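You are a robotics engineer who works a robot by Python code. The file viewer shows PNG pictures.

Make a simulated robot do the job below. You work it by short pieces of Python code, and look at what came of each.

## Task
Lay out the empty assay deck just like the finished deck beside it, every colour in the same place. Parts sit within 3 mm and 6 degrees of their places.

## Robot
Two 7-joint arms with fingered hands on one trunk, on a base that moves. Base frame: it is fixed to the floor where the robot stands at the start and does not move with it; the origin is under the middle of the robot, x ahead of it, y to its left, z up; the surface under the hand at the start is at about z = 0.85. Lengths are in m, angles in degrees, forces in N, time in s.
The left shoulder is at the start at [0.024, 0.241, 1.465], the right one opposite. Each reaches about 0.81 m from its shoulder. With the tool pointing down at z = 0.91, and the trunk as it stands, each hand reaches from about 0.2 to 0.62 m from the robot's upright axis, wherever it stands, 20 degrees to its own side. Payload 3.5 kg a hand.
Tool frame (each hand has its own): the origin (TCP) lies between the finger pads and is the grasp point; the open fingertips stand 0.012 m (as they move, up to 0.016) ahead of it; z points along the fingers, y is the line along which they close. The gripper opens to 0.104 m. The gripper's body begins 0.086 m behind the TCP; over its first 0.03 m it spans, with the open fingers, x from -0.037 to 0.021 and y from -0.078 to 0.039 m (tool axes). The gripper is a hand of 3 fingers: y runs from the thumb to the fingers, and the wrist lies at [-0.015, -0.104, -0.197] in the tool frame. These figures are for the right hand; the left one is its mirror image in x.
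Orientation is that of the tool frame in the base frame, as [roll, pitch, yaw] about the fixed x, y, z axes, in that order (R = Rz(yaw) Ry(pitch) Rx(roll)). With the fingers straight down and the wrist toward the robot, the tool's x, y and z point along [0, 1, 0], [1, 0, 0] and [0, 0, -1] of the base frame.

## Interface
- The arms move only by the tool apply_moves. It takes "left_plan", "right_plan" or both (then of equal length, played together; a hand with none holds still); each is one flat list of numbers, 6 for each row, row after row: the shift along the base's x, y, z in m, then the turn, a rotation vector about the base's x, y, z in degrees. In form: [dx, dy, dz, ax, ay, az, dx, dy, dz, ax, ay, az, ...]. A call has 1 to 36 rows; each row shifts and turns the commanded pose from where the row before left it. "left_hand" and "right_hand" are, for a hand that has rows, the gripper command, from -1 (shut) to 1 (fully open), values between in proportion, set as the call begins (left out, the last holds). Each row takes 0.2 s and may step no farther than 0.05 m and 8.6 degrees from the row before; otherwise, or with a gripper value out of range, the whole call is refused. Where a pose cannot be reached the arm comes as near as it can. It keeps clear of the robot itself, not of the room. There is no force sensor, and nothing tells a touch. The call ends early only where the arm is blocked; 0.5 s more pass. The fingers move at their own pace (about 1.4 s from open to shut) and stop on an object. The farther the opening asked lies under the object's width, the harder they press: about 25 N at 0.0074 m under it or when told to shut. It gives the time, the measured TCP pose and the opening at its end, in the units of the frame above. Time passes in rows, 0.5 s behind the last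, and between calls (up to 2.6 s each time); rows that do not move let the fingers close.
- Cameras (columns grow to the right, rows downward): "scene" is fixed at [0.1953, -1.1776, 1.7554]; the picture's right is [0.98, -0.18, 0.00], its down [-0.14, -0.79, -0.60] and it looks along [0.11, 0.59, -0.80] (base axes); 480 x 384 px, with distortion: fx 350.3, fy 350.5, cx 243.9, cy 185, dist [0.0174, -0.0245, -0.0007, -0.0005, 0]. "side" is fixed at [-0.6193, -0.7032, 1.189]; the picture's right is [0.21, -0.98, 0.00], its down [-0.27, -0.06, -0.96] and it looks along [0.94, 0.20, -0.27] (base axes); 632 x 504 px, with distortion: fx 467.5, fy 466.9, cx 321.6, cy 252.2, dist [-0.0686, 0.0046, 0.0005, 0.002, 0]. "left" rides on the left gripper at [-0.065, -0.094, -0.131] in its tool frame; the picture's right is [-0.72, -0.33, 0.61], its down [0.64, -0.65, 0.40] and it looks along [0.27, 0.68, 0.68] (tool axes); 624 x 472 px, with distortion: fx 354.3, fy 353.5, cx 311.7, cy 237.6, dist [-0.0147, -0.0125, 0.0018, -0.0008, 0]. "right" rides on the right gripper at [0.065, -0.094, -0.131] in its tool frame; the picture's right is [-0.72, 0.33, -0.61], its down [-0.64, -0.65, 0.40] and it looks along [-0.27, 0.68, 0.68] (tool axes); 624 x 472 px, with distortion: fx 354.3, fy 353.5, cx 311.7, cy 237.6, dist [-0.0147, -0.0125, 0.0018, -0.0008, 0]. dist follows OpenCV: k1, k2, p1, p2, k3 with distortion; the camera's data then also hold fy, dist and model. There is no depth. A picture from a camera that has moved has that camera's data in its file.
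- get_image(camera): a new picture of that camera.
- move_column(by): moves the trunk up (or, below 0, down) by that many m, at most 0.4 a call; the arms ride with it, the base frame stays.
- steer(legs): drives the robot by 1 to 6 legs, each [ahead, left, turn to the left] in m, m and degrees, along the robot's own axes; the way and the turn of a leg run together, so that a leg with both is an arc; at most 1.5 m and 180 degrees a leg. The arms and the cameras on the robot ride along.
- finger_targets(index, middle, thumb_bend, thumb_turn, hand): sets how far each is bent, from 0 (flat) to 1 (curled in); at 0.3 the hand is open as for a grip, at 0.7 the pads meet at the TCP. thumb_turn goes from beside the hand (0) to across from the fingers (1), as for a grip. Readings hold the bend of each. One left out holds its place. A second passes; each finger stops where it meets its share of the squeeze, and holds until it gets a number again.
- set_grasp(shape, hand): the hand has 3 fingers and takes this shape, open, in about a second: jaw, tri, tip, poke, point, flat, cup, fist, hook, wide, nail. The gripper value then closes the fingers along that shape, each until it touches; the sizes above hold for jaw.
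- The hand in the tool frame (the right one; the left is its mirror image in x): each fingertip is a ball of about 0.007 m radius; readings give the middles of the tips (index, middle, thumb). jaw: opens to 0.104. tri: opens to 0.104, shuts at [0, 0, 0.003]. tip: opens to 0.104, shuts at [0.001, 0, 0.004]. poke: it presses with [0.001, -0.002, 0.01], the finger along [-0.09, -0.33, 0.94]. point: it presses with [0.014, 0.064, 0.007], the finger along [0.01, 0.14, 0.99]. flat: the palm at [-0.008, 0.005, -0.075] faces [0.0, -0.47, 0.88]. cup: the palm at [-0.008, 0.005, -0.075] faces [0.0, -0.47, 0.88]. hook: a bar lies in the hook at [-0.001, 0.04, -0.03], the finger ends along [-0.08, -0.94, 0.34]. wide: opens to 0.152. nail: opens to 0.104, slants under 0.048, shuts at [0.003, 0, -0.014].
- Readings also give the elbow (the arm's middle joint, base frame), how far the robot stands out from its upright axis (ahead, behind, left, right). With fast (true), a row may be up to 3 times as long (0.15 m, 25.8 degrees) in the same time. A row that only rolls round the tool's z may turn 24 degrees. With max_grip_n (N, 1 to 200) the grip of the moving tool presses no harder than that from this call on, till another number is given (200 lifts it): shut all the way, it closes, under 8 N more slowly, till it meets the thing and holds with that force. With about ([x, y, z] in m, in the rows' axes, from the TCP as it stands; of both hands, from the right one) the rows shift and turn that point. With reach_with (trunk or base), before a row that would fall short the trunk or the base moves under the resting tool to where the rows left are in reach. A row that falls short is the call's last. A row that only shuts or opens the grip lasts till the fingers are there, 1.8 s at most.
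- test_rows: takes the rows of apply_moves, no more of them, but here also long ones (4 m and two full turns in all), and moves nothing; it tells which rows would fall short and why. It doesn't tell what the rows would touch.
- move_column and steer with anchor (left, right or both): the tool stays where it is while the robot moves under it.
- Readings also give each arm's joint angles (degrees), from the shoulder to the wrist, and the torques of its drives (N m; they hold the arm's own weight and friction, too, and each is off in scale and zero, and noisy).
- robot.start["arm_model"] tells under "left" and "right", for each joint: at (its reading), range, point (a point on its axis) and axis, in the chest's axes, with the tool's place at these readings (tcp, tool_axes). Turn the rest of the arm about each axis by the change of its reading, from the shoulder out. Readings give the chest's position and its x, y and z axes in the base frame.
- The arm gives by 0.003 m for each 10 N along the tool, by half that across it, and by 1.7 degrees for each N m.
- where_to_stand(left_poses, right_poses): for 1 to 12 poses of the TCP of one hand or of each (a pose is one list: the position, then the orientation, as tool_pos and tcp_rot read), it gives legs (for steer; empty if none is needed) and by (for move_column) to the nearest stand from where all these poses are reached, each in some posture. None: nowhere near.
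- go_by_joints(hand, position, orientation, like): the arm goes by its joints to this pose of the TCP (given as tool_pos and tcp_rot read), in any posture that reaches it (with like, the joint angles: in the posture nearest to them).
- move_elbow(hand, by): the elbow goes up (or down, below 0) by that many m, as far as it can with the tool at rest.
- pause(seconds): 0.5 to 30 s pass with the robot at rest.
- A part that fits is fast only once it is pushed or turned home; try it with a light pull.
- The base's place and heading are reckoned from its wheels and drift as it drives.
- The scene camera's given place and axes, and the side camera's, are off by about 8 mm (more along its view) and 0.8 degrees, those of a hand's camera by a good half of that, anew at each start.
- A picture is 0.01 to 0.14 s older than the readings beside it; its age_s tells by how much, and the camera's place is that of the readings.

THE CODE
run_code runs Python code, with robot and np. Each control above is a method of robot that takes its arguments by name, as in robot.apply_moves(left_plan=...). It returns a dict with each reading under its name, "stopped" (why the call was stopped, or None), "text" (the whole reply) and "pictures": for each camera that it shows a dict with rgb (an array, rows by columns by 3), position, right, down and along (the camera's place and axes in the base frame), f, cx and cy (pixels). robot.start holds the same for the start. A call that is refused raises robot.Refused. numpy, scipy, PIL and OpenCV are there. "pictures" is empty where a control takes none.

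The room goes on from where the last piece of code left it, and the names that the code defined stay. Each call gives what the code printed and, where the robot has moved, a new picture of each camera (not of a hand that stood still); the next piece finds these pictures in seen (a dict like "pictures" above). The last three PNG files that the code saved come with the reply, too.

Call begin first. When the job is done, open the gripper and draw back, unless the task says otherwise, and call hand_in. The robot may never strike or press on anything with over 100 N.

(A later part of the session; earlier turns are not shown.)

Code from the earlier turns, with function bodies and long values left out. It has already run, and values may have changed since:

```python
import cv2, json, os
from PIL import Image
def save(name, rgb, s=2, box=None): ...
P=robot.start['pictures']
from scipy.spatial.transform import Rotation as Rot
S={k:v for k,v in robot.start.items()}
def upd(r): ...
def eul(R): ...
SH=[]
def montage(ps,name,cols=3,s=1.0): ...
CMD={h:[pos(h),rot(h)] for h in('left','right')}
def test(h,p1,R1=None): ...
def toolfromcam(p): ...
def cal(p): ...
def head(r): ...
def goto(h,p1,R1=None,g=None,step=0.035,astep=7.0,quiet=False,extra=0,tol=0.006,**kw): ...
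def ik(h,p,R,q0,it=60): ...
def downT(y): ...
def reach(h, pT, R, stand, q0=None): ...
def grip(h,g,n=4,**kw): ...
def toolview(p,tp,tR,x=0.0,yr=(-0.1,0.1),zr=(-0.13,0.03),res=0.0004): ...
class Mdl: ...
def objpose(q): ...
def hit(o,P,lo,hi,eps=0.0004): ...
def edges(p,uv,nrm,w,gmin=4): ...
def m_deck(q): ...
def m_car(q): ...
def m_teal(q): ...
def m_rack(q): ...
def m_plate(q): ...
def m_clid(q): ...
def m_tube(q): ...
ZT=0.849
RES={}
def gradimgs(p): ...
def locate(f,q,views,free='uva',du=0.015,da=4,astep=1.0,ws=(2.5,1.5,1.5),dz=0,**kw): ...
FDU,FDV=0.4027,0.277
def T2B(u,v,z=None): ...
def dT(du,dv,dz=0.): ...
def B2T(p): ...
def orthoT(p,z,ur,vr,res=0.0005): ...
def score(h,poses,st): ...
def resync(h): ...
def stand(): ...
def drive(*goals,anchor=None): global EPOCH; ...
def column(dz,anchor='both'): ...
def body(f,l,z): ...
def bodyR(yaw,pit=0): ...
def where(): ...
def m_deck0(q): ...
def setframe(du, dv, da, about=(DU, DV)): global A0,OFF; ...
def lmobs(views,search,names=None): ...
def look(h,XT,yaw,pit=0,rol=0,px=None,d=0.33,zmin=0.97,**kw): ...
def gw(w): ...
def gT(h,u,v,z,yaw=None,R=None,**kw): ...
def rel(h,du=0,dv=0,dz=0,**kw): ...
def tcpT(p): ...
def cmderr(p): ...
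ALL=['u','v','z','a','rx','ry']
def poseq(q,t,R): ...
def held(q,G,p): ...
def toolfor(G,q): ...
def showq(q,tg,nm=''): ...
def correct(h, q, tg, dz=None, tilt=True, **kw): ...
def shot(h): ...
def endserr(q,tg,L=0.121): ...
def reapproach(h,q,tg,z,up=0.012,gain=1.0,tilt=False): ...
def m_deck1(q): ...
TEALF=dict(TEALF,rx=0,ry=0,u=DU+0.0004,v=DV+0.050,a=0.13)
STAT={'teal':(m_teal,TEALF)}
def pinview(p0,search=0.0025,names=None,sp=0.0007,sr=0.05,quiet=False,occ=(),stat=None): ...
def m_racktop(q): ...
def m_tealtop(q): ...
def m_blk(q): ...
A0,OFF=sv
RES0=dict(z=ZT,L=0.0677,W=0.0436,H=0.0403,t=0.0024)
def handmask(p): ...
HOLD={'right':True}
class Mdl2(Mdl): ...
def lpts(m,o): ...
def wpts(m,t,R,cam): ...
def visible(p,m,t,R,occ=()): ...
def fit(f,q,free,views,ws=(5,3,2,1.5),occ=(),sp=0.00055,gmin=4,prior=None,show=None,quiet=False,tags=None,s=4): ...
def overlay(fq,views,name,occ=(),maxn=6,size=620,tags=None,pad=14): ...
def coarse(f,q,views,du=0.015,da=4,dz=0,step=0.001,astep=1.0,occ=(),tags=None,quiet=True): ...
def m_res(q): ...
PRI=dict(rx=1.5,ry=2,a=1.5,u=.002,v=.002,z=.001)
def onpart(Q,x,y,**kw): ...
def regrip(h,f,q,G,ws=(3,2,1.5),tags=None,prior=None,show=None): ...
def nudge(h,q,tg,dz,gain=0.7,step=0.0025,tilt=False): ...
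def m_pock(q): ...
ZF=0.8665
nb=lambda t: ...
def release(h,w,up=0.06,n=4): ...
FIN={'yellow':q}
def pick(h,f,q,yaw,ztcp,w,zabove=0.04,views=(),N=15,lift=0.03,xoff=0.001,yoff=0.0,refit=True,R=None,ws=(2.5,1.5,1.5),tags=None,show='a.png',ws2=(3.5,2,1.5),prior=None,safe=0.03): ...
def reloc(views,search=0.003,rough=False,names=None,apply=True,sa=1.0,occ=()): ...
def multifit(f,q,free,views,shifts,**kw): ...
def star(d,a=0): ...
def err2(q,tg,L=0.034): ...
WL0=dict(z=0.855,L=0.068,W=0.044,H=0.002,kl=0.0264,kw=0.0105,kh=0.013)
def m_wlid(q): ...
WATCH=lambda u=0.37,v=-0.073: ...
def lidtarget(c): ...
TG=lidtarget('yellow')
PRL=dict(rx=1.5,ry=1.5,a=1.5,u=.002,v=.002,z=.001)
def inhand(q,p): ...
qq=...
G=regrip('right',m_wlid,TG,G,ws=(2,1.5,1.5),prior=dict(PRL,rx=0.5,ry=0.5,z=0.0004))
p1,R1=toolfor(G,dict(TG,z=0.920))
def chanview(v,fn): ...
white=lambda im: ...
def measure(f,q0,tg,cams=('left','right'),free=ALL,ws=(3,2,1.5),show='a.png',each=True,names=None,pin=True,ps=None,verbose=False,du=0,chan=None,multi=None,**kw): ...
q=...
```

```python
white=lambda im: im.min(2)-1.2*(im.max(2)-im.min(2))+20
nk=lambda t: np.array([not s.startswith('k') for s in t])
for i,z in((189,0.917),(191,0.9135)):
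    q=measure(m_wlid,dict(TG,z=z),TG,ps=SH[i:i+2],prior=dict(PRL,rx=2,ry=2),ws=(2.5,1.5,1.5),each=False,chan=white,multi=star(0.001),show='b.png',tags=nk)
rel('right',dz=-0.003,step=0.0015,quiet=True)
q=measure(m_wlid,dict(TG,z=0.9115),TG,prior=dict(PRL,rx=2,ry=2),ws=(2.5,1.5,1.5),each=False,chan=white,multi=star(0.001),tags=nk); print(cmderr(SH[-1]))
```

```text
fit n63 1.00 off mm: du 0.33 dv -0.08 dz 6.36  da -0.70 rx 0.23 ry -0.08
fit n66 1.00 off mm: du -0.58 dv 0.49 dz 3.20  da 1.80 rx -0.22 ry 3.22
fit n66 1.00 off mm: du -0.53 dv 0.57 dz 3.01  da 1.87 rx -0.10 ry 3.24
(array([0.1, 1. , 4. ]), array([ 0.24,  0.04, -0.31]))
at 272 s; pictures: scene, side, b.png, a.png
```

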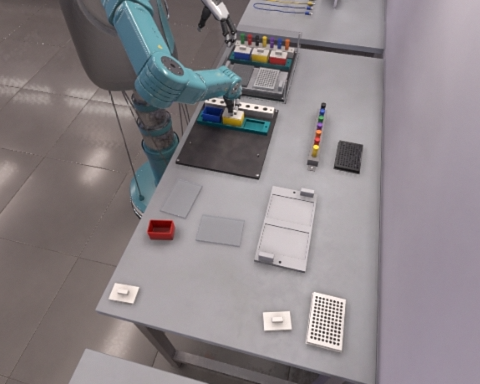

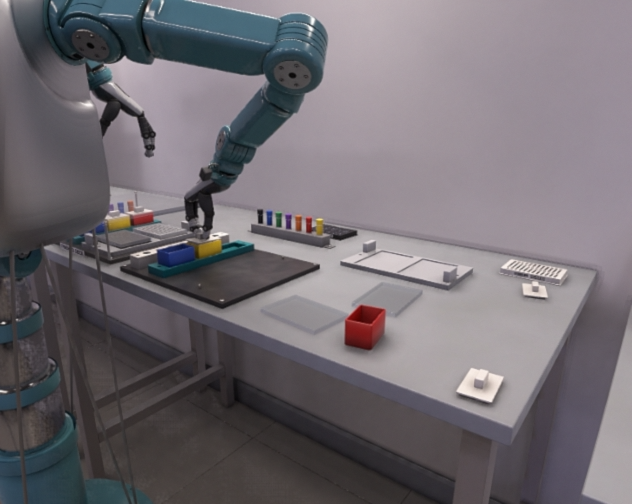

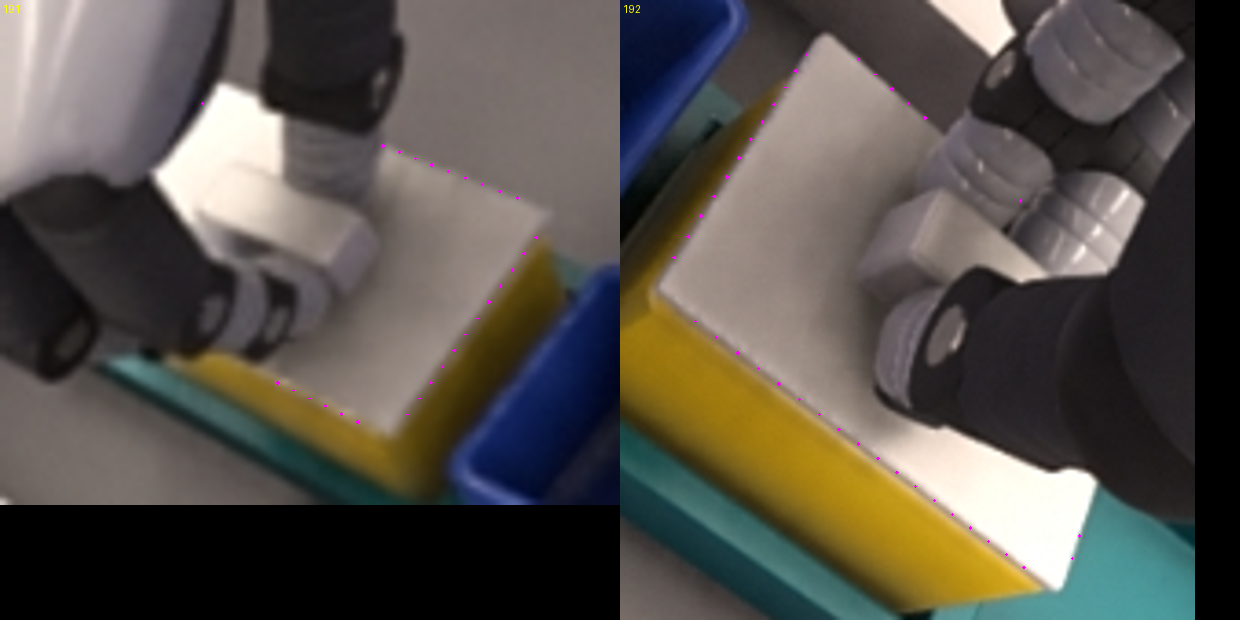

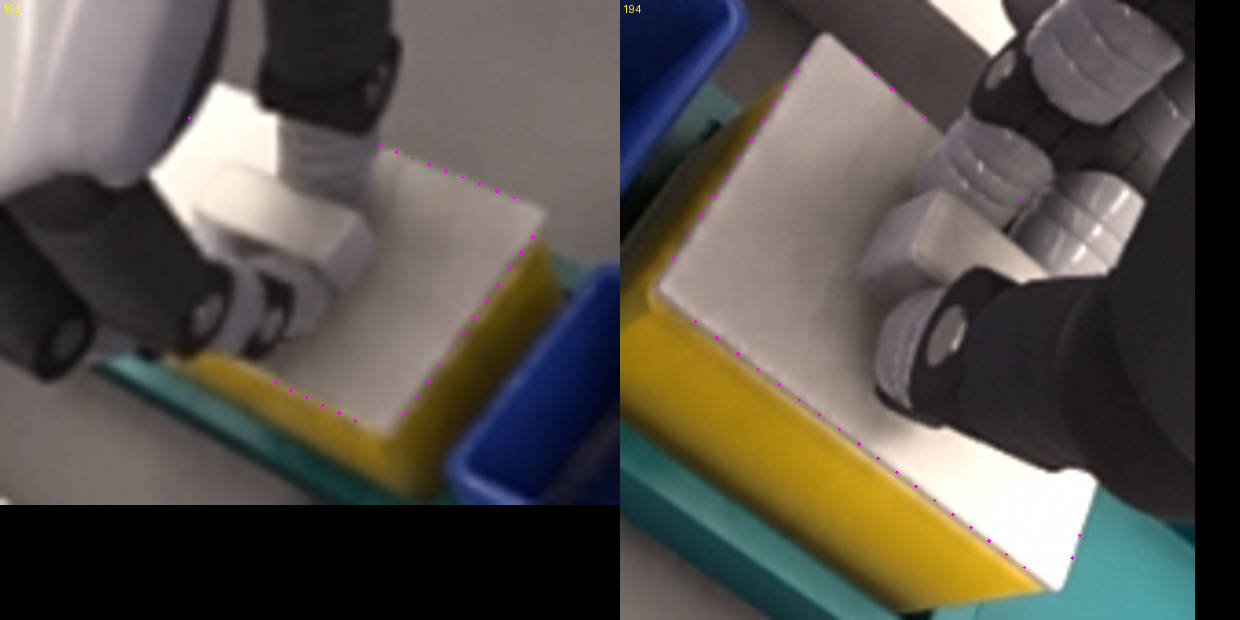

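```python
LM_=dict(prior=dict(PRL,rx=2,ry=2),ws=(2.5,1.5,1.5),each=False,chan=white,multi=star(0.001),tags=nk)
rel('right',dz=0.0042,step=0.002,quiet=True)
q=measure(m_wlid,q,TG,show=None,**LM_); print(cmderr(SH[-1]))
correct('right',q,dict(TG,u=TG['u']+0.0004),dz=0,tilt=False,step=0.0006,astep=1,quiet=True)
q=measure(m_wlid,dict(q,u=TG['u'],v=TG['v'],a=TG['a']),TG,show=None,**LM_); print(cmderr(SH[-1]))
correct('right',q,dict(q),dz=-0.0015,tilt=True,step=0.0006,astep=1,quiet=True)
q=measure(m_wlid,dict(q,z=q['z']-0.0015,ry=0.5),TG,**LM_); print(cmderr(SH[-1]))
```

```text
fit n64 0.98 off mm: du -0.58 dv 0.43 dz 3.05  da 1.86 rx -0.11 ry 3.27
(array([ 0.1,  1.1, -0.2]), array([ 0.3 ,  0.14, -0.27]))
fit n63 1.00 off mm: du 1.18 dv -0.53 dz 1.97  da 0.52 rx -0.20 ry 1.22
(array([-0.2, -0.1, -1.1]), array([0.22, 0.17, 0.21]))
fit n65 0.98 off mm: du 0.57 dv -0.41 dz 2.03  da -0.27 rx -0.47 ry 0.03
(array([-0.4,  0.7,  0.9]), array([0.08, 0.13, 0.06]))
at 275 s; pictures: scene, side, a.png
```

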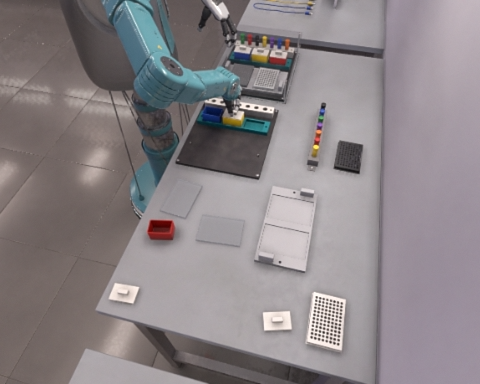

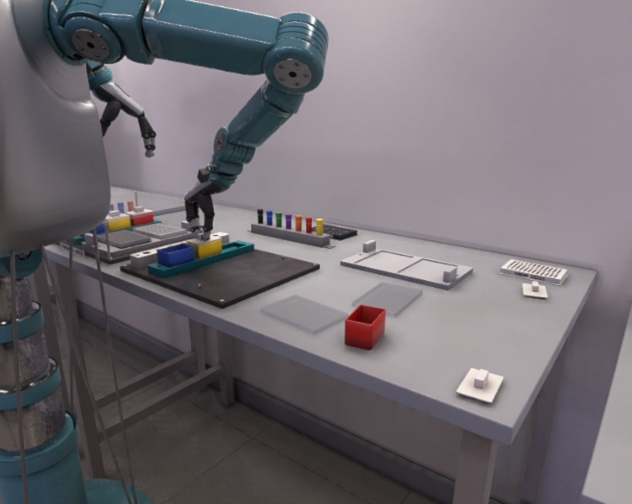

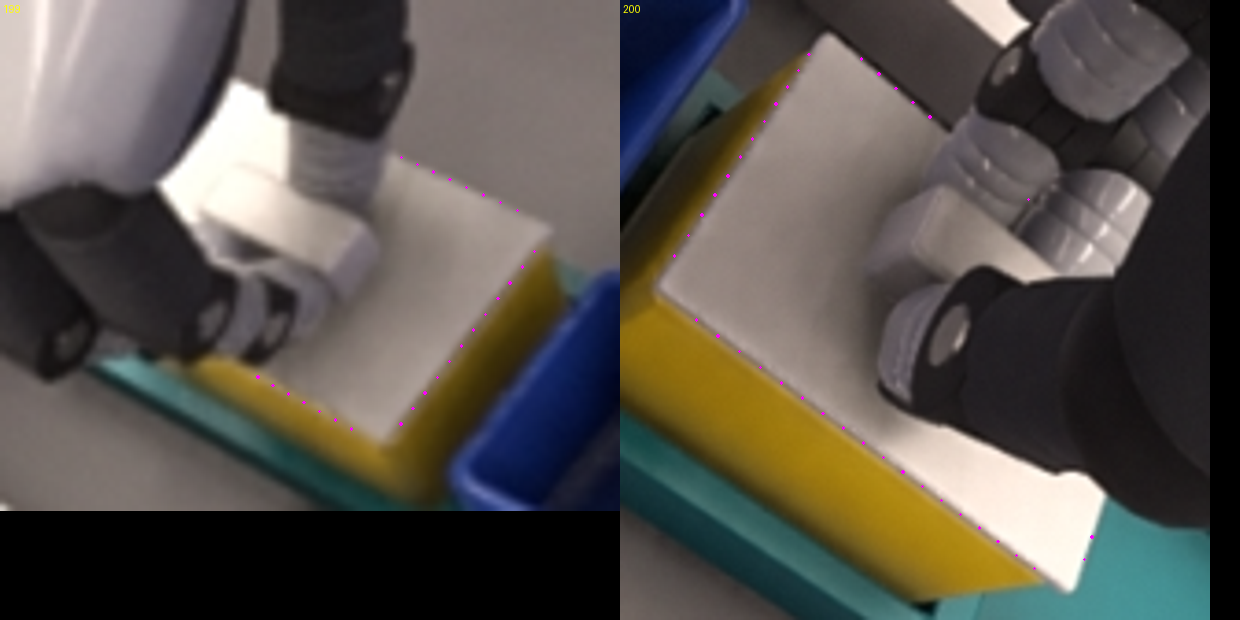

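```python
rel('right',dz=-0.0008,quiet=True)
release('right',0.028,0.05); rel('right',du=0.07,dv=-0.02,dz=0.0,quiet=True)
q=measure(m_wlid,dict(q,z=0.912),TG,**dict(LM_,each=True,tags=None)); FIN['lid_yellow']=q
sv=(A0,OFF.copy()); A0,OFF=-24.75,np.zeros(2)
fq=fit(m_wlid,dict(WL0,u=FDU,v=0.327,z=0.9115,a=0),['u','v','z','a'],[chanview(cal(SH[i]),white)|{'fixed':True} for i in (1,9,19,21,14,16,0)],ws=(2,1.5,1.5))
A0,OFF=sv
save('b.png',P['side']['rgb'],6,(60,190,240,290)); save('c.png',robot.get_image(camera='side')['pictures']['side']['rgb'],6,(100,200,280,300))
```

```text
left n78 1.00 off mm: du 1.36 dv -1.26 dz -0.80  da -0.52 rx 0.26 ry -0.98
  right n78 0.82 off mm: du 0.26 dv -0.34 dz 1.28  da -0.67 rx -0.94 ry 0.33
fit n156 0.92 off mm: du 0.33 dv -0.49 dz 1.03  da -0.84 rx -0.57 ry -0.11
u=403.60(0.24) v=327.21(0.25) z=910.89(0.32) a=0.01(0.09) | n=440/444 in=0.97 med=0.13 emax=1.4
at 280 s; pictures: scene, right, side, a.png, b.png, c.png
```

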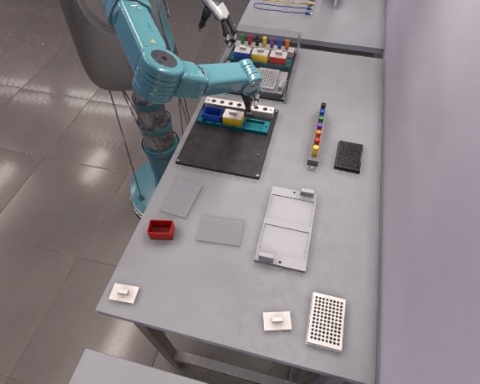

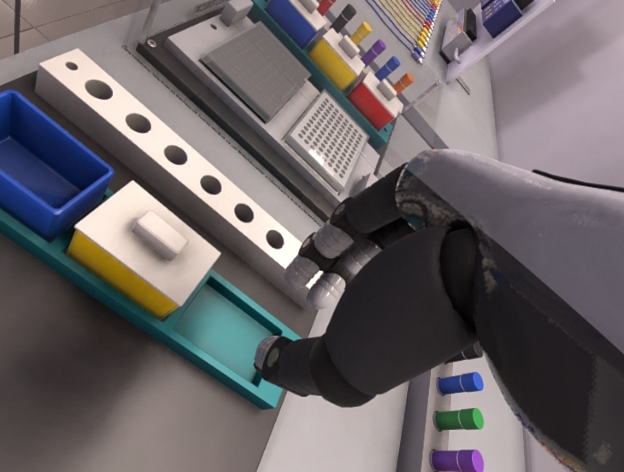

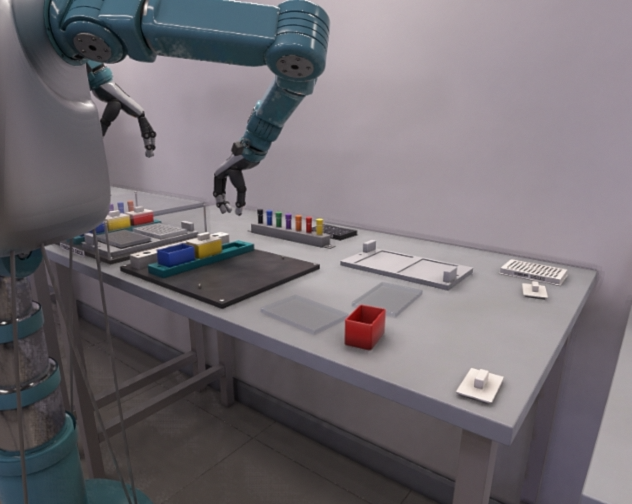

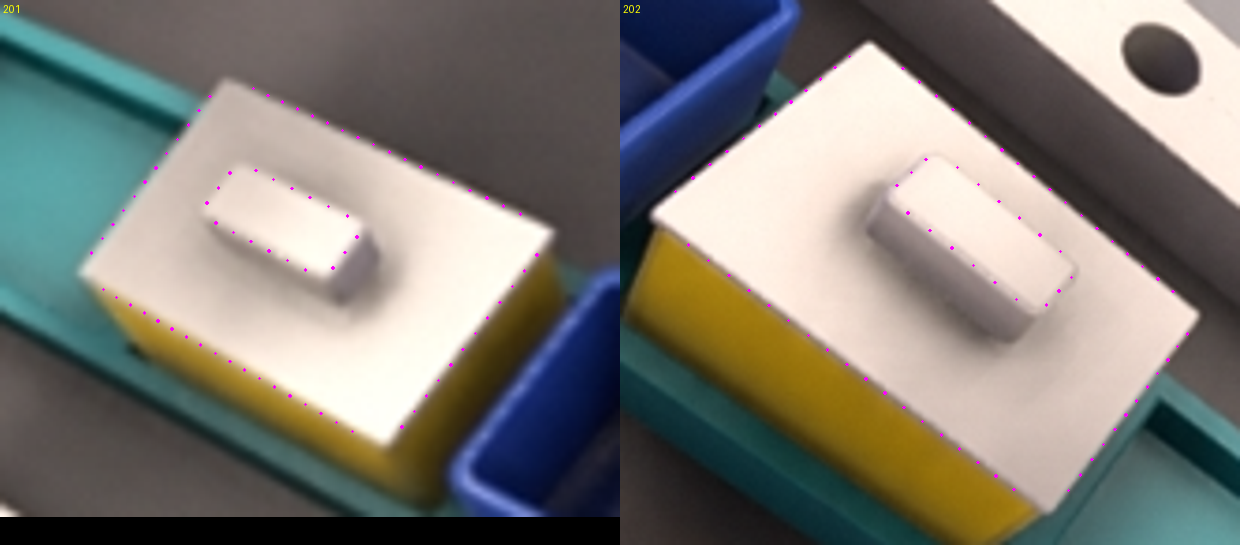

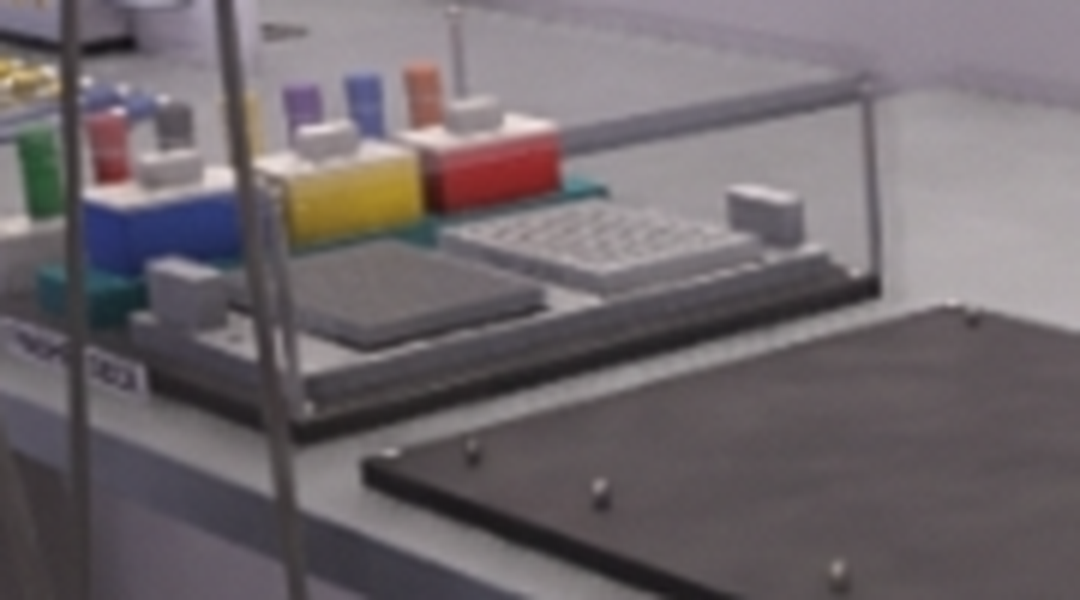

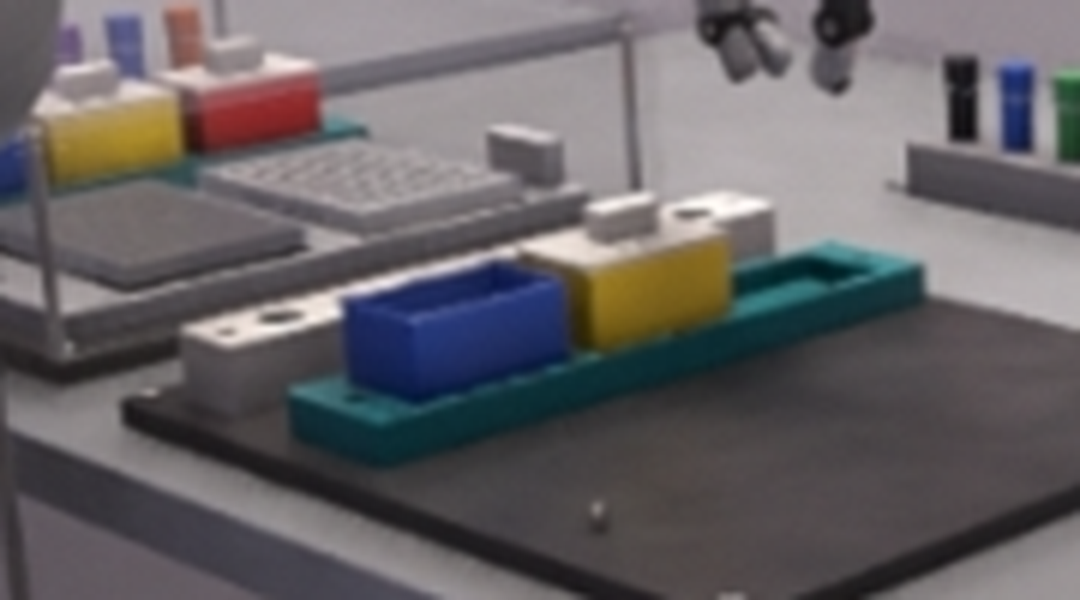

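```python
def m_lidded(q):
    m=Mdl(); m.box((0,0),0.068,0.0442,-0.036,0,(12,8),bot=False); m.solids.append((np.array([-0.013,-0.005,0]),np.array([0.013,0.005,0.013]))); return m.done()
def m_occ(q):
    m=Mdl(); m.seg((0,0,-0.5),(0.001,0,-0.5),(0,0,-1),n=1,tag='b'); m.solids.append((np.array([-q['L']/2,-q['W']/2,0]),np.array([q['L']/2,q['W']/2,q['H']]))); return m.done()
STAT['yellow']=(m_occ,dict(u=q['u'],v=q['v'],z=0.867,a=0,L=0.068,W=0.044,H=0.052))
gT('right',0.45,-0.25,1.00,45,quiet=True); gT('right',0.42,-0.40,1.00,-20,quiet=True)
r1=look('right',(0.305,-0.555,0.88),-45,15,px=(190,260),d=0.30)
r2=look('right',(0.305,-0.555,0.88),-80,5,px=(190,240),d=0.27)
vs=[r for r in(r1,r2) if r]; where()
RES['red']=locate(m_res,dict(RES0,u=0.30,v=-0.552,a=10),vs,['u','v','a'],du=0.014,da=6,astep=1.5,ws=(2,1.5,1.2),show='a.png')
```

```text
left [0.2975 0.067  1.114 ] yaw -15.1 [88.2, -0.1, -86.9, 116.7, 61.4, -87.2, 72.9] elbow [0.2  0.37 1.3 ] w 0.1037
right [ 0.2398 -0.5247  0.9805] yaw -80.2 [67.9, 145.4, -126.0, 125.9, 29.6, -47.0, 123.9] elbow [ 0.04 -0.44  1.41] w 0.0283
u=309.73(0.39) v=-554.33(0.39) a=11.91(0.09) | n=270/273 in=0.85 med=0.18 emax=1.5
at 289 s; pictures: scene, right, side, a.png
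```

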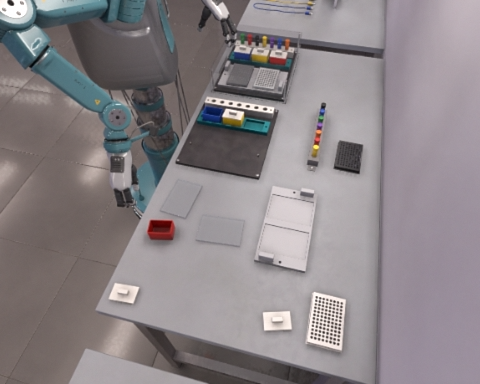

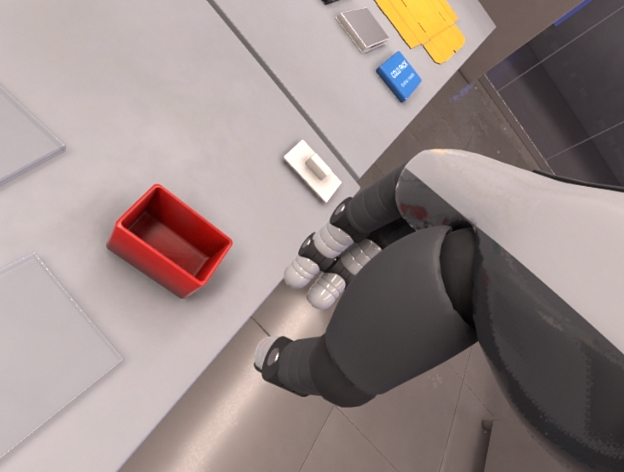

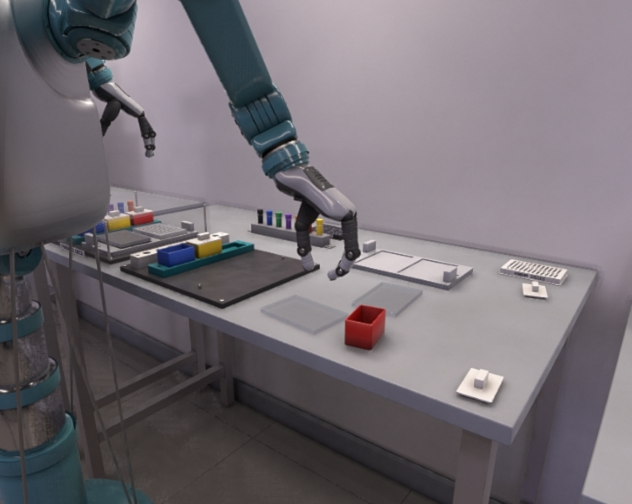

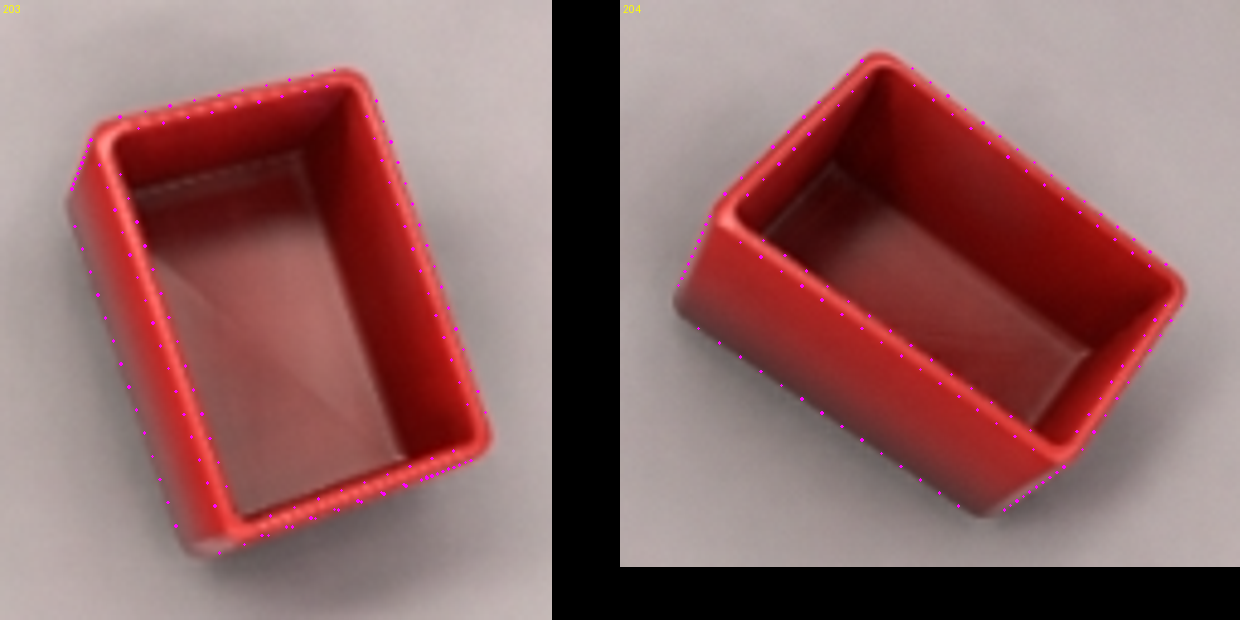

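```python
def elbow(h,by):
    r=upd(robot.move_elbow(hand=h,by=by)); resync(h); print(head(r)[:200]); print(S[h+'_joint angles'],np.round(B2T(S[h+'_elbow']),2))
elbow('right',-0.08)
def pick(h,f,q,yaw,ztcp,w,zabove=0.04,views=(),N=15,lift=0.03,xoff=0.001,yoff=0.0,refit=True,R=None,ws=(2.5,1.5,1.5),tags=None,show='a.png',ws2=(2,1.5,1.5),prior=None,safe=0.03,hold=True,chan=None):
    def tp(q,z):
        Rr=downT(q['a']+yaw)*(R if R is not None else Rot.identity()); return T2B(q['u'],q['v'],z)+Rr.apply([xoff*(1 if h=='right' else -1),yoff,0]),Rr
    HOLD[h]=False; cv=(lambda p:chanview(p,chan)) if chan else (lambda p:p)
    p1,R1=tp(q,ztcp+zabove); p0=CMD[h][0]
    r=goto(h,[p1[0],p1[1],max(p0[2],p1[2]+safe)],R1,g=gw(w),quiet=True)
    if r['bad']: return None
    r=goto(h,p1,R1,step=0.02,extra=1,quiet=True)
    if r['bad']: return None
    p=shot(h); ce=cmderr(p)
    if refit: q=fit(f,q,['u','v','a'],[cv(v) for v in list(views)+[p]],ws=ws,tags=tags)
    p1,R1=tp(q,ztcp); t=test(h,p1,R1)
    if 'every' not in t: print(t); return None
    r=goto(h,p1,R1,step=0.010,quiet=True)
    if r['bad']: return None
    p2=shot(h); print('cmd err',ce[0],cmderr(p2)[0],'w',S[h+'_grip_width'])
    r=grip(h,-1,4,max_grip_n=N); print('shut',S[h+'_grip_width'],S[h+'_fingertips']); HOLD[h]=hold
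    rel(h,dz=lift,step=0.008,extra=1,quiet=True); p3=shot(h); tips=p3['tips']; yc=0.25*(tips[0,1]+tips[1,1])+0.5*tips[2,1]; print('lifted w',S[h+'_grip_width'],'centre',round(yc,4))
    tp3,tR3=toolfromcam(p3); c=B2T(tp3+tR3.apply([-xoff*(1 if h=='right' else -1),yc,0]))
    q2=multifit(f,dict(q,u=c[0],v=c[1],z=q['z']+lift,rx=0,ry=0),ALL,[cv(p3)],star(0.0012,1.5),ws=ws2,tags=tags,prior=prior or PRI)
    overlay([(f,q2)],[dict(cal(p3),position=cal(p3)['position']+q2['_e'][0],fixed=True)],show,tags=tags)
    G=inhand(q2,p3); print('G',np.round(G[0]*1000,1),eul(G[1]),'n',q2['_n'],round(q2['_in'],2)); montage([p,p2,p3],'b.png',cols=3)
    return q2,G
q2,G=pick('right',m_res,RES['red'],-90,0.882,0.062,views=vs,ws=(1.8,1.5))
```

```text
right hand out of reach, approached as far as the arm can: row 1
[69.9, 146.7, -125.9, 125.9, 30.5, -48.0, 121.1] [ 0.03 -0.44  1.4 ]
u=309.90(0.32) v=-554.22(0.32) a=11.99(0.07) | n=374/374 in=0.86 med=0.19 emax=1.5
cmd err [0.7 0.3 0.3] [-0.4 -0.   0.3] w 0.0617
shut 0.0388 [[0.0064, 0.025, 0.0037], [-0.0106, 0.0258, 0.0044], [-0.0002, -0.0283, 0.0026]]
lifted w 0.0388 centre -0.0014
G [-0.6 -1.3 33.2] [-179.93, 1.48, -0.92] n 82 0.93
at 296 s; pictures: scene, right, side, a.png, b.png
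```

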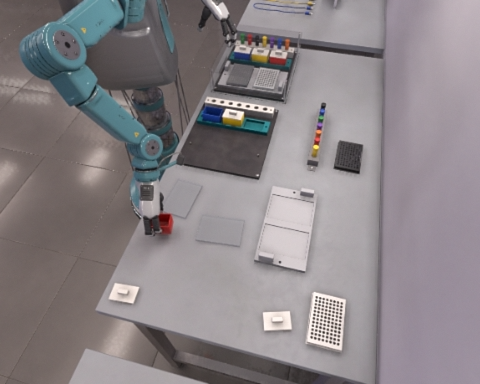

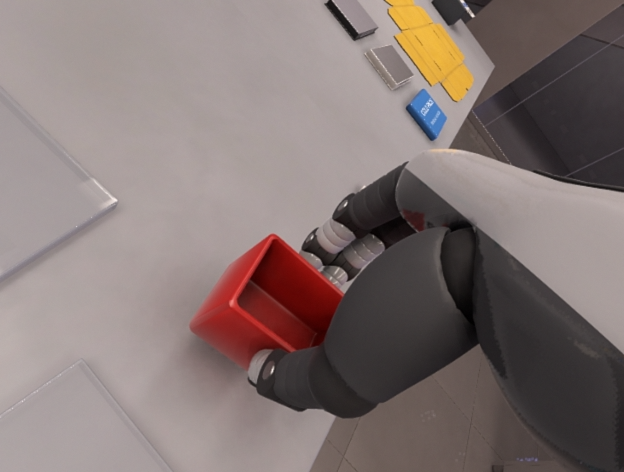

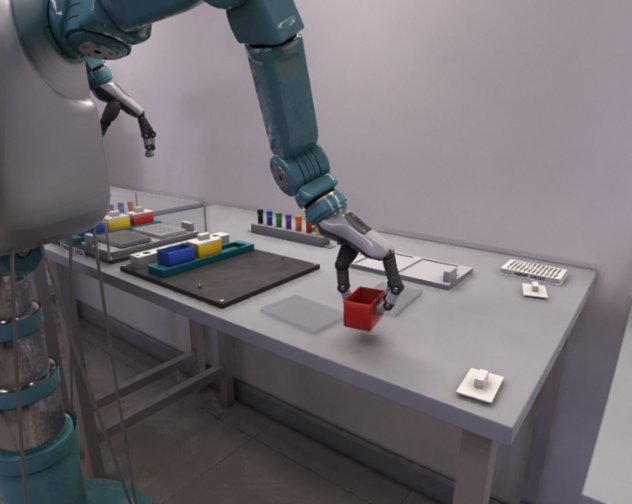

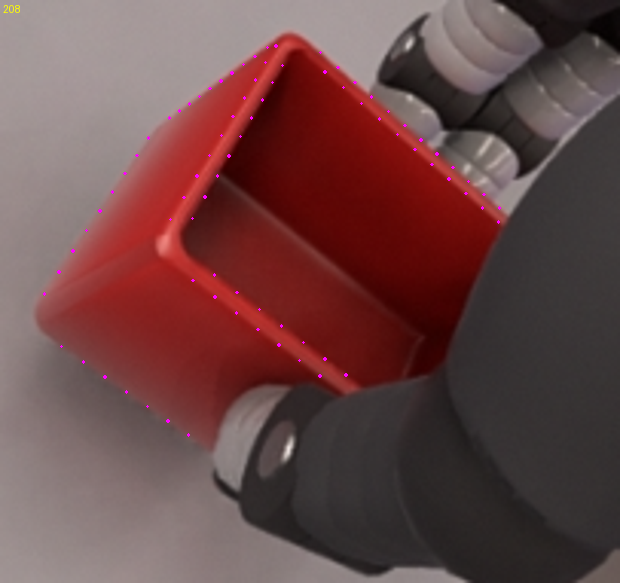

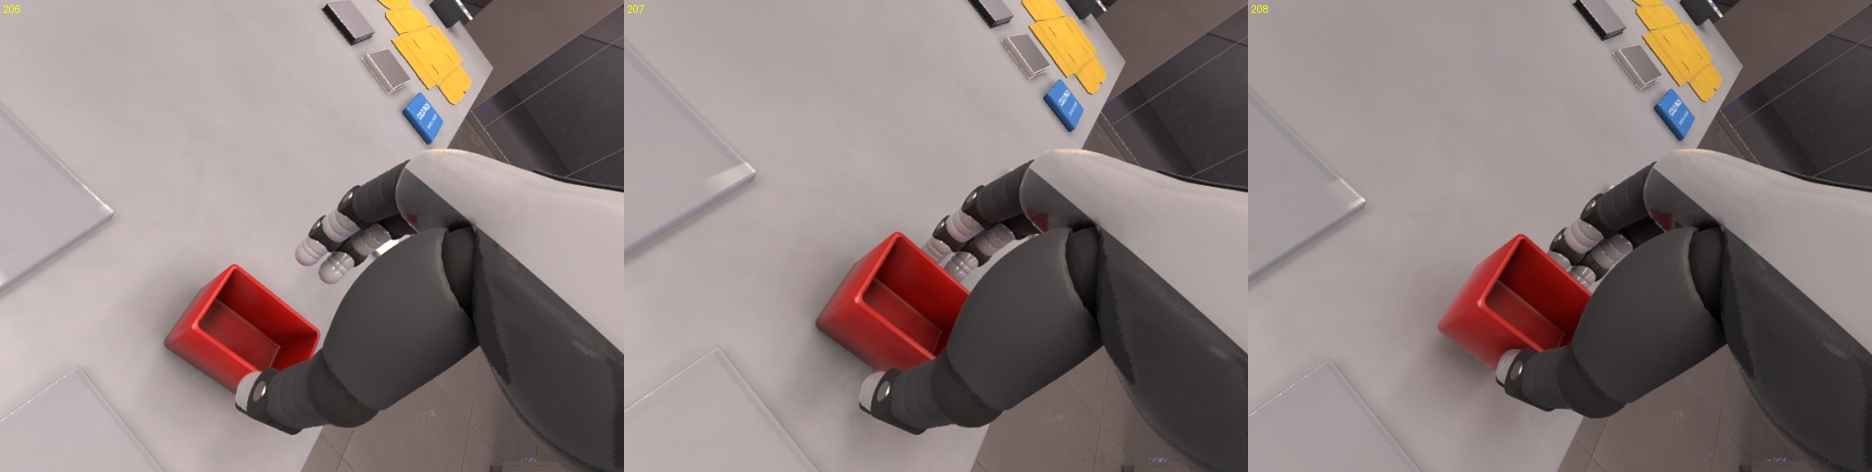

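```python
rel('right',dz=0.06,step=0.02,quiet=True)
gT('right',0.46,-0.42,0.98,-10,quiet=True); gT('right',0.48,-0.22,0.98,60,quiet=True)
l1=look('left',(0.47,-0.073,0.89),-55,10,0,px=(470,190),d=0.42,zmin=1.04)
TG=dict(RES0,**onpart(TEALF,0.077,0,z=ZF,a=180+TEALF['a'],rx=0,ry=0))
p1,R1=toolfor(G,dict(TG,z=0.93,v=-0.13)); goto('right',p1,R1,quiet=True)
G=regrip('right',m_res,TG,G,ws=(2,1.5,1.5))
p1,R1=toolfor(G,dict(TG,z=0.915,u=TG['u']+0.002)); goto('right',p1,R1,quiet=True)
p1,R1=toolfor(G,dict(TG,z=0.8835)); goto('right',p1,R1,step=0.008,quiet=True)
q=measure(m_res,dict(TG,z=0.8835),TG,verbose=True,prior=PRI,ws=(2,1.5,1.5),multi=star(0.001,1),occ=[STAT['yellow']]); print(cmderr(SH[-1])); where()
```

```text
G [-0.5 -1.6 32.8] [-179.86, 1.38, -0.1] n 81 0.93
pin left [-0.04  0.07 -0.44 -0.01  0.   -0.03] cFR:0.1 fFR:0.1 eFL:0.1 edges 171 0.2
pin right [ 0.18 -0.78  0.27 -0.02 -0.1   0.06]  edges 194 0.31
  left n51 0.90 off mm: du -1.10 dv 3.51 dz 17.94  da -0.55 rx -3.31 ry -0.10
  right n73 0.89 off mm: du -0.68 dv 1.37 dz 17.99  da 0.01 rx -0.70 ry -0.22
fit n120 0.88 off mm: du -0.90 dv 1.43 dz 17.95  da -0.06 rx -0.74 ry -0.19
(array([ 0.5,  0.8, -0.1]), array([ 0.  , -0.3 , -0.35]))
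left [0.5045 0.0801 1.1234] yaw -55.1 [90.0, -22.7, -80.2, 35.9, 91.3, -69.9, -26.8] elbow [0.22 0.26 1.32] w 0.1037
right [ 0.4691 -0.0715  0.9157] yaw 89.6 [-67.6, 128.2, 10.3, 106.1, 54.6, 12.8, 17.6] elbow [ 0.42 -0.28  1.37] w 0.0368
at 308 s; pictures: scene, right, left, side, a.png
```

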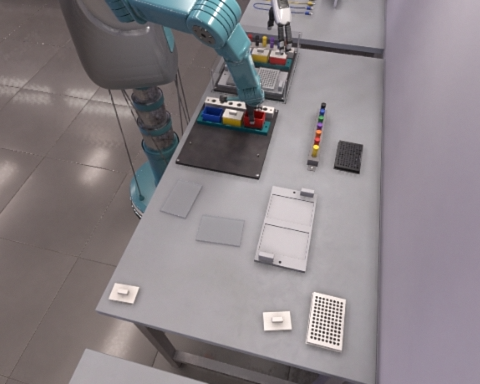

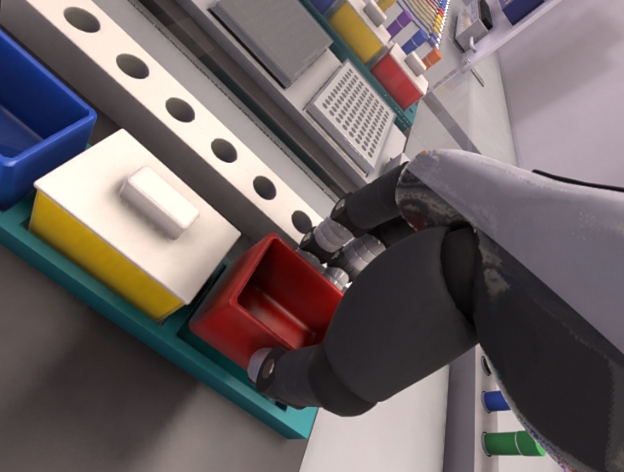

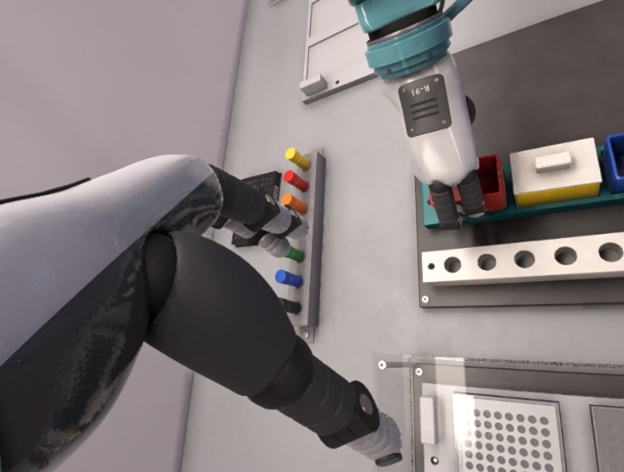

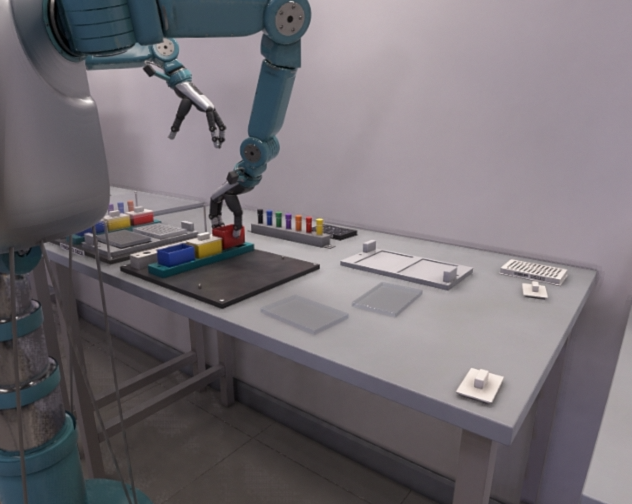

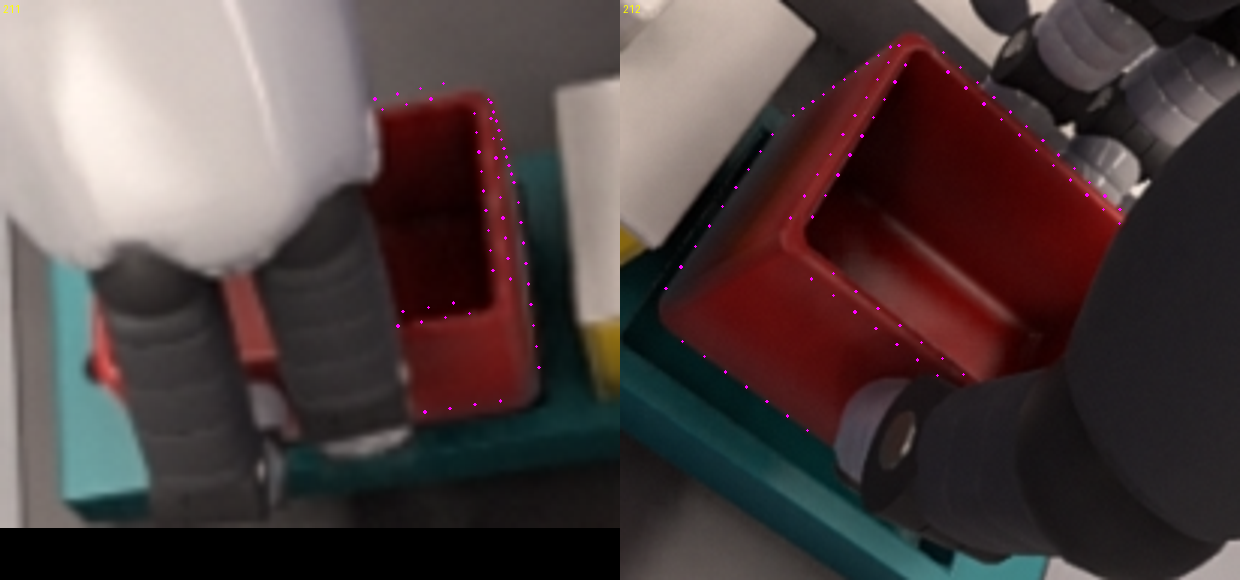

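```python
rel('right',dz=0.045,step=0.015); rel('right',dv=-0.08)
elbow('right',-0.10); where()
```

```text
right err mm [-1.   0.6  1.9] deg [-0.17 -0.27 -0.49] w 0.0374
right err mm [ 0.  -0.8  0.3] deg [-0.04 -0.22 -0.48] w 0.0372

[-23.3, 95.0, -10.7, 110.3, -55.1, 29.6, 107.4] [ 0.32 -0.41  1.33]
left [0.505  0.0807 1.123 ] yaw -55.1 [91.1, -22.4, -80.0, 36.7, 91.8, -70.5, -26.1] elbow [0.22 0.26 1.32] w 0.1037
right [ 0.4696 -0.152   0.9612] yaw 89.6 [-23.3, 95.0, -10.7, 110.3, -55.1, 29.6, 107.4] elbow [ 0.32 -0.41  1.33] w 0.0372
at 313 s; pictures: scene, right, side
```

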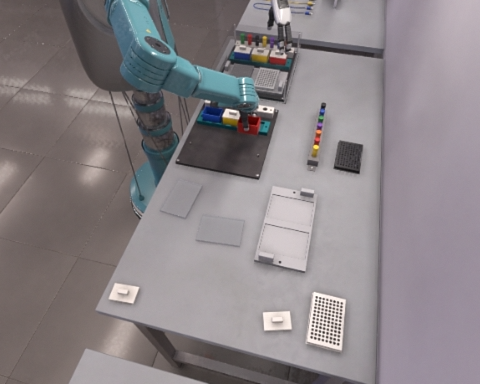

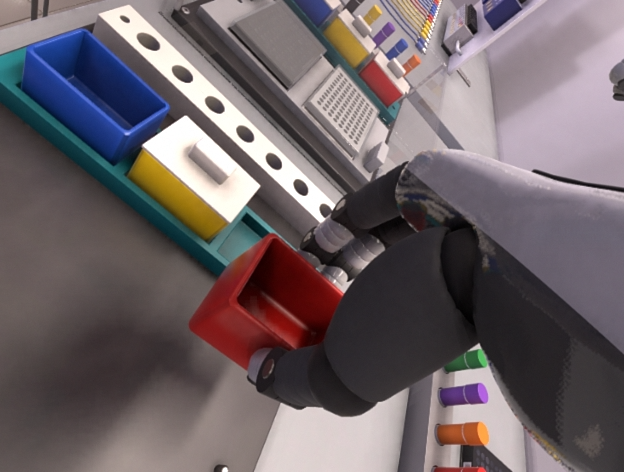

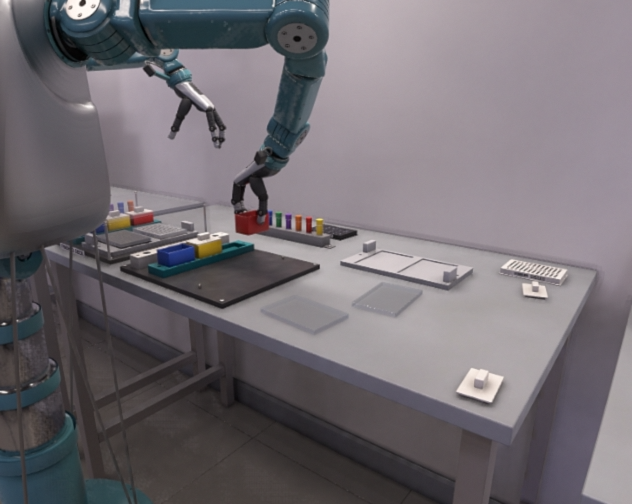

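```python
elbow('right',-0.05)
G=regrip('right',m_res,TG,G,ws=(2,1.5,1.5))
p1,R1=toolfor(G,dict(TG,z=0.925,u=TG['u']+0.002)); goto('right',p1,R1,quiet=True)
p1,R1=toolfor(G,dict(TG,z=0.8835)); goto('right',p1,R1,step=0.008,quiet=True)
RM=dict(prior=dict(PRI,rx=0.4),ws=(2,1.5,1.5),multi=star(0.001,1),occ=[STAT['yellow']])
q=measure(m_res,dict(TG,z=0.8835),TG,verbose=True,**RM); print(cmderr(SH[-1])); where()
```

```text
right hand out of reach, approached as far as the arm can: row 1
[-20.7, 90.2, -10.5, 109.5, -62.2, 33.3, 111.6] [ 0.31 -0.42  1.31]
G [ 0.  -1.5 32.5] [179.82, 1.99, 1.89] n 66 0.82
pin left [ 0.27  0.68  0.27 -0.02 -0.01  0.  ] cFR:0.1 fFR:0.0 eFL:0.2 edges 175 0.23
pin right [ 1.32  0.03 -0.79 -0.07 -0.05  0.11]  edges 208 0.23
  left n48 0.85 off mm: du -0.59 dv 1.04 dz 17.16  da 1.23 rx 0.16 ry 1.60
  right n79 0.81 off mm: du -1.08 dv -0.16 dz 17.93  da 1.81 rx 0.56 ry 1.52
fit n128 0.86 off mm: du -0.84 dv 0.34 dz 17.48  da 1.68 rx 0.54 ry 1.54
(array([-1.8,  0.5, -0.6]), array([ 0.1 , -0.06,  0.31]))
left [0.5047 0.0804 1.1234] yaw -55.1 [90.6, -22.5, -80.2, 36.4, 91.7, -70.2, -26.4] elbow [0.22 0.26 1.32] w 0.1037
right [ 0.4681 -0.0713  0.9157] yaw 92.2 [6.2, 62.9, -24.6, 106.3, -95.9, 51.4, 129.8] elbow [ 0.3  -0.38  1.18] w 0.038
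at 317 s; pictures: scene, right, side, a.png
```

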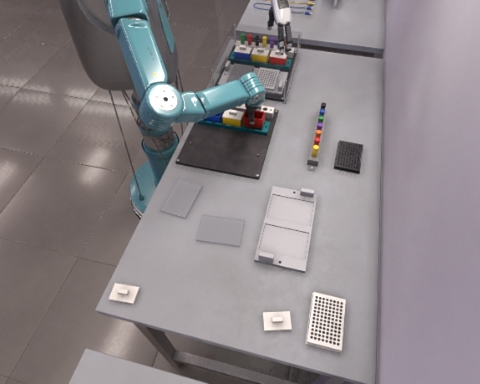

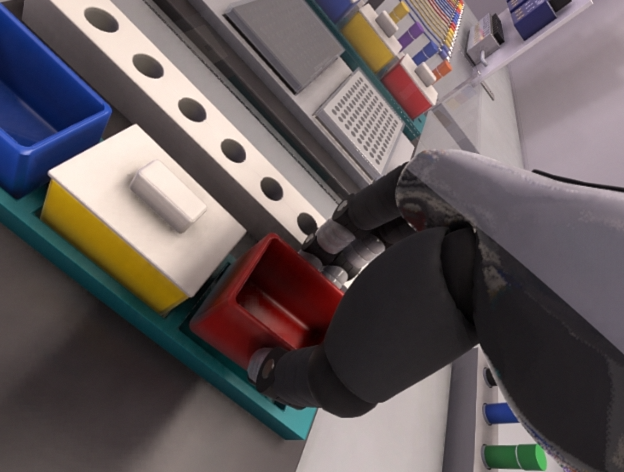

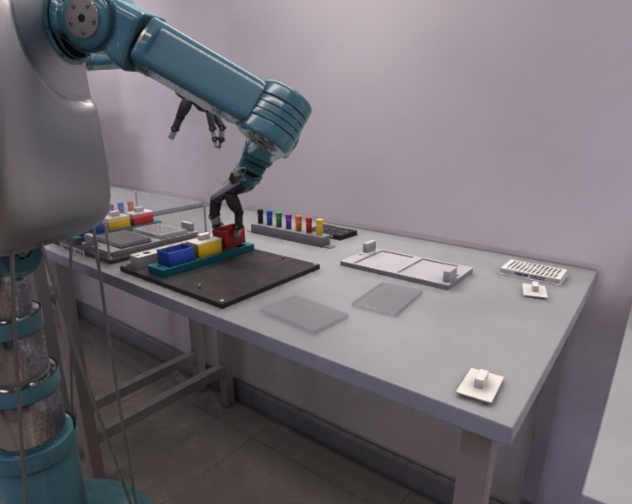

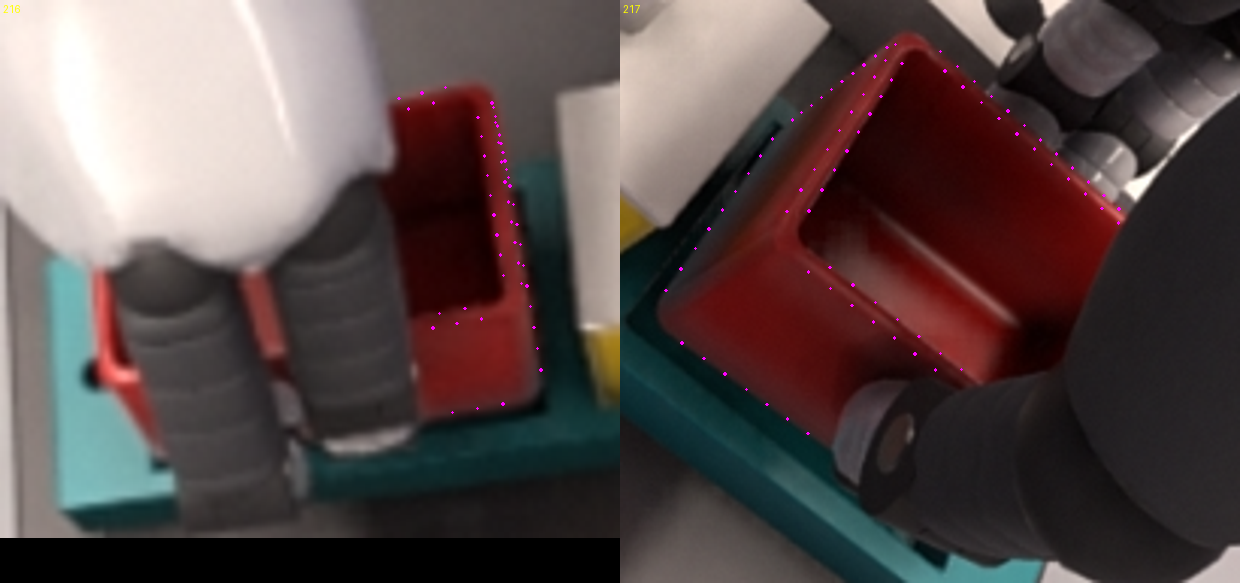

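```python
for i,z in((207,ZT),(208,ZT+0.03)):
    qq=multifit(m_res,dict(RES['red'],z=z,rx=0,ry=0),ALL,[SH[i]],star(0.001,1),ws=(2,1.5,1.5),prior=PRI); g=inhand(qq,SH[i]); print(i,np.round(g[0]*1000,1),eul(g[1]),qq['_n'],qq['_in'],round(qq['rx'],2),round(qq['ry'],2),round(qq['a'],2))
def cr(i): 
    return np.asarray(Image.fromarray(np.asarray(SH[i]['rgb'])).crop((180,220,350,380)).resize((680,640),Image.BICUBIC))
a,b,c=cr(207),cr(208),cr(217)
def edgeimg(x): 
    g=cv2.GaussianBlur(x.astype(np.float32),(0,0),2); e=np.sqrt((cv2.Sobel(g,cv2.CV_32F,1,0)**2+cv2.Sobel(g,cv2.CV_32F,0,1)**2).sum(2)); return np.clip(e*5,0,255).astype(np.uint8)
montage([np.dstack([edgeimg(a),edgeimg(b),edgeimg(b)]),np.dstack([edgeimg(a),edgeimg(c),edgeimg(c)])],'a.png',cols=2)
```

```text
207 [-0.7  0.1 33.2] [-179.69, 0.89, -0.53] 73 0.863013698630137 0.38 -0.82 12.5
208 [-0.6 -1.3 33.2] [-179.9, 1.52, -0.95] 81 0.9382716049382716 0.1 -1.57 12.92
at 317 s; pictures: a.png
```

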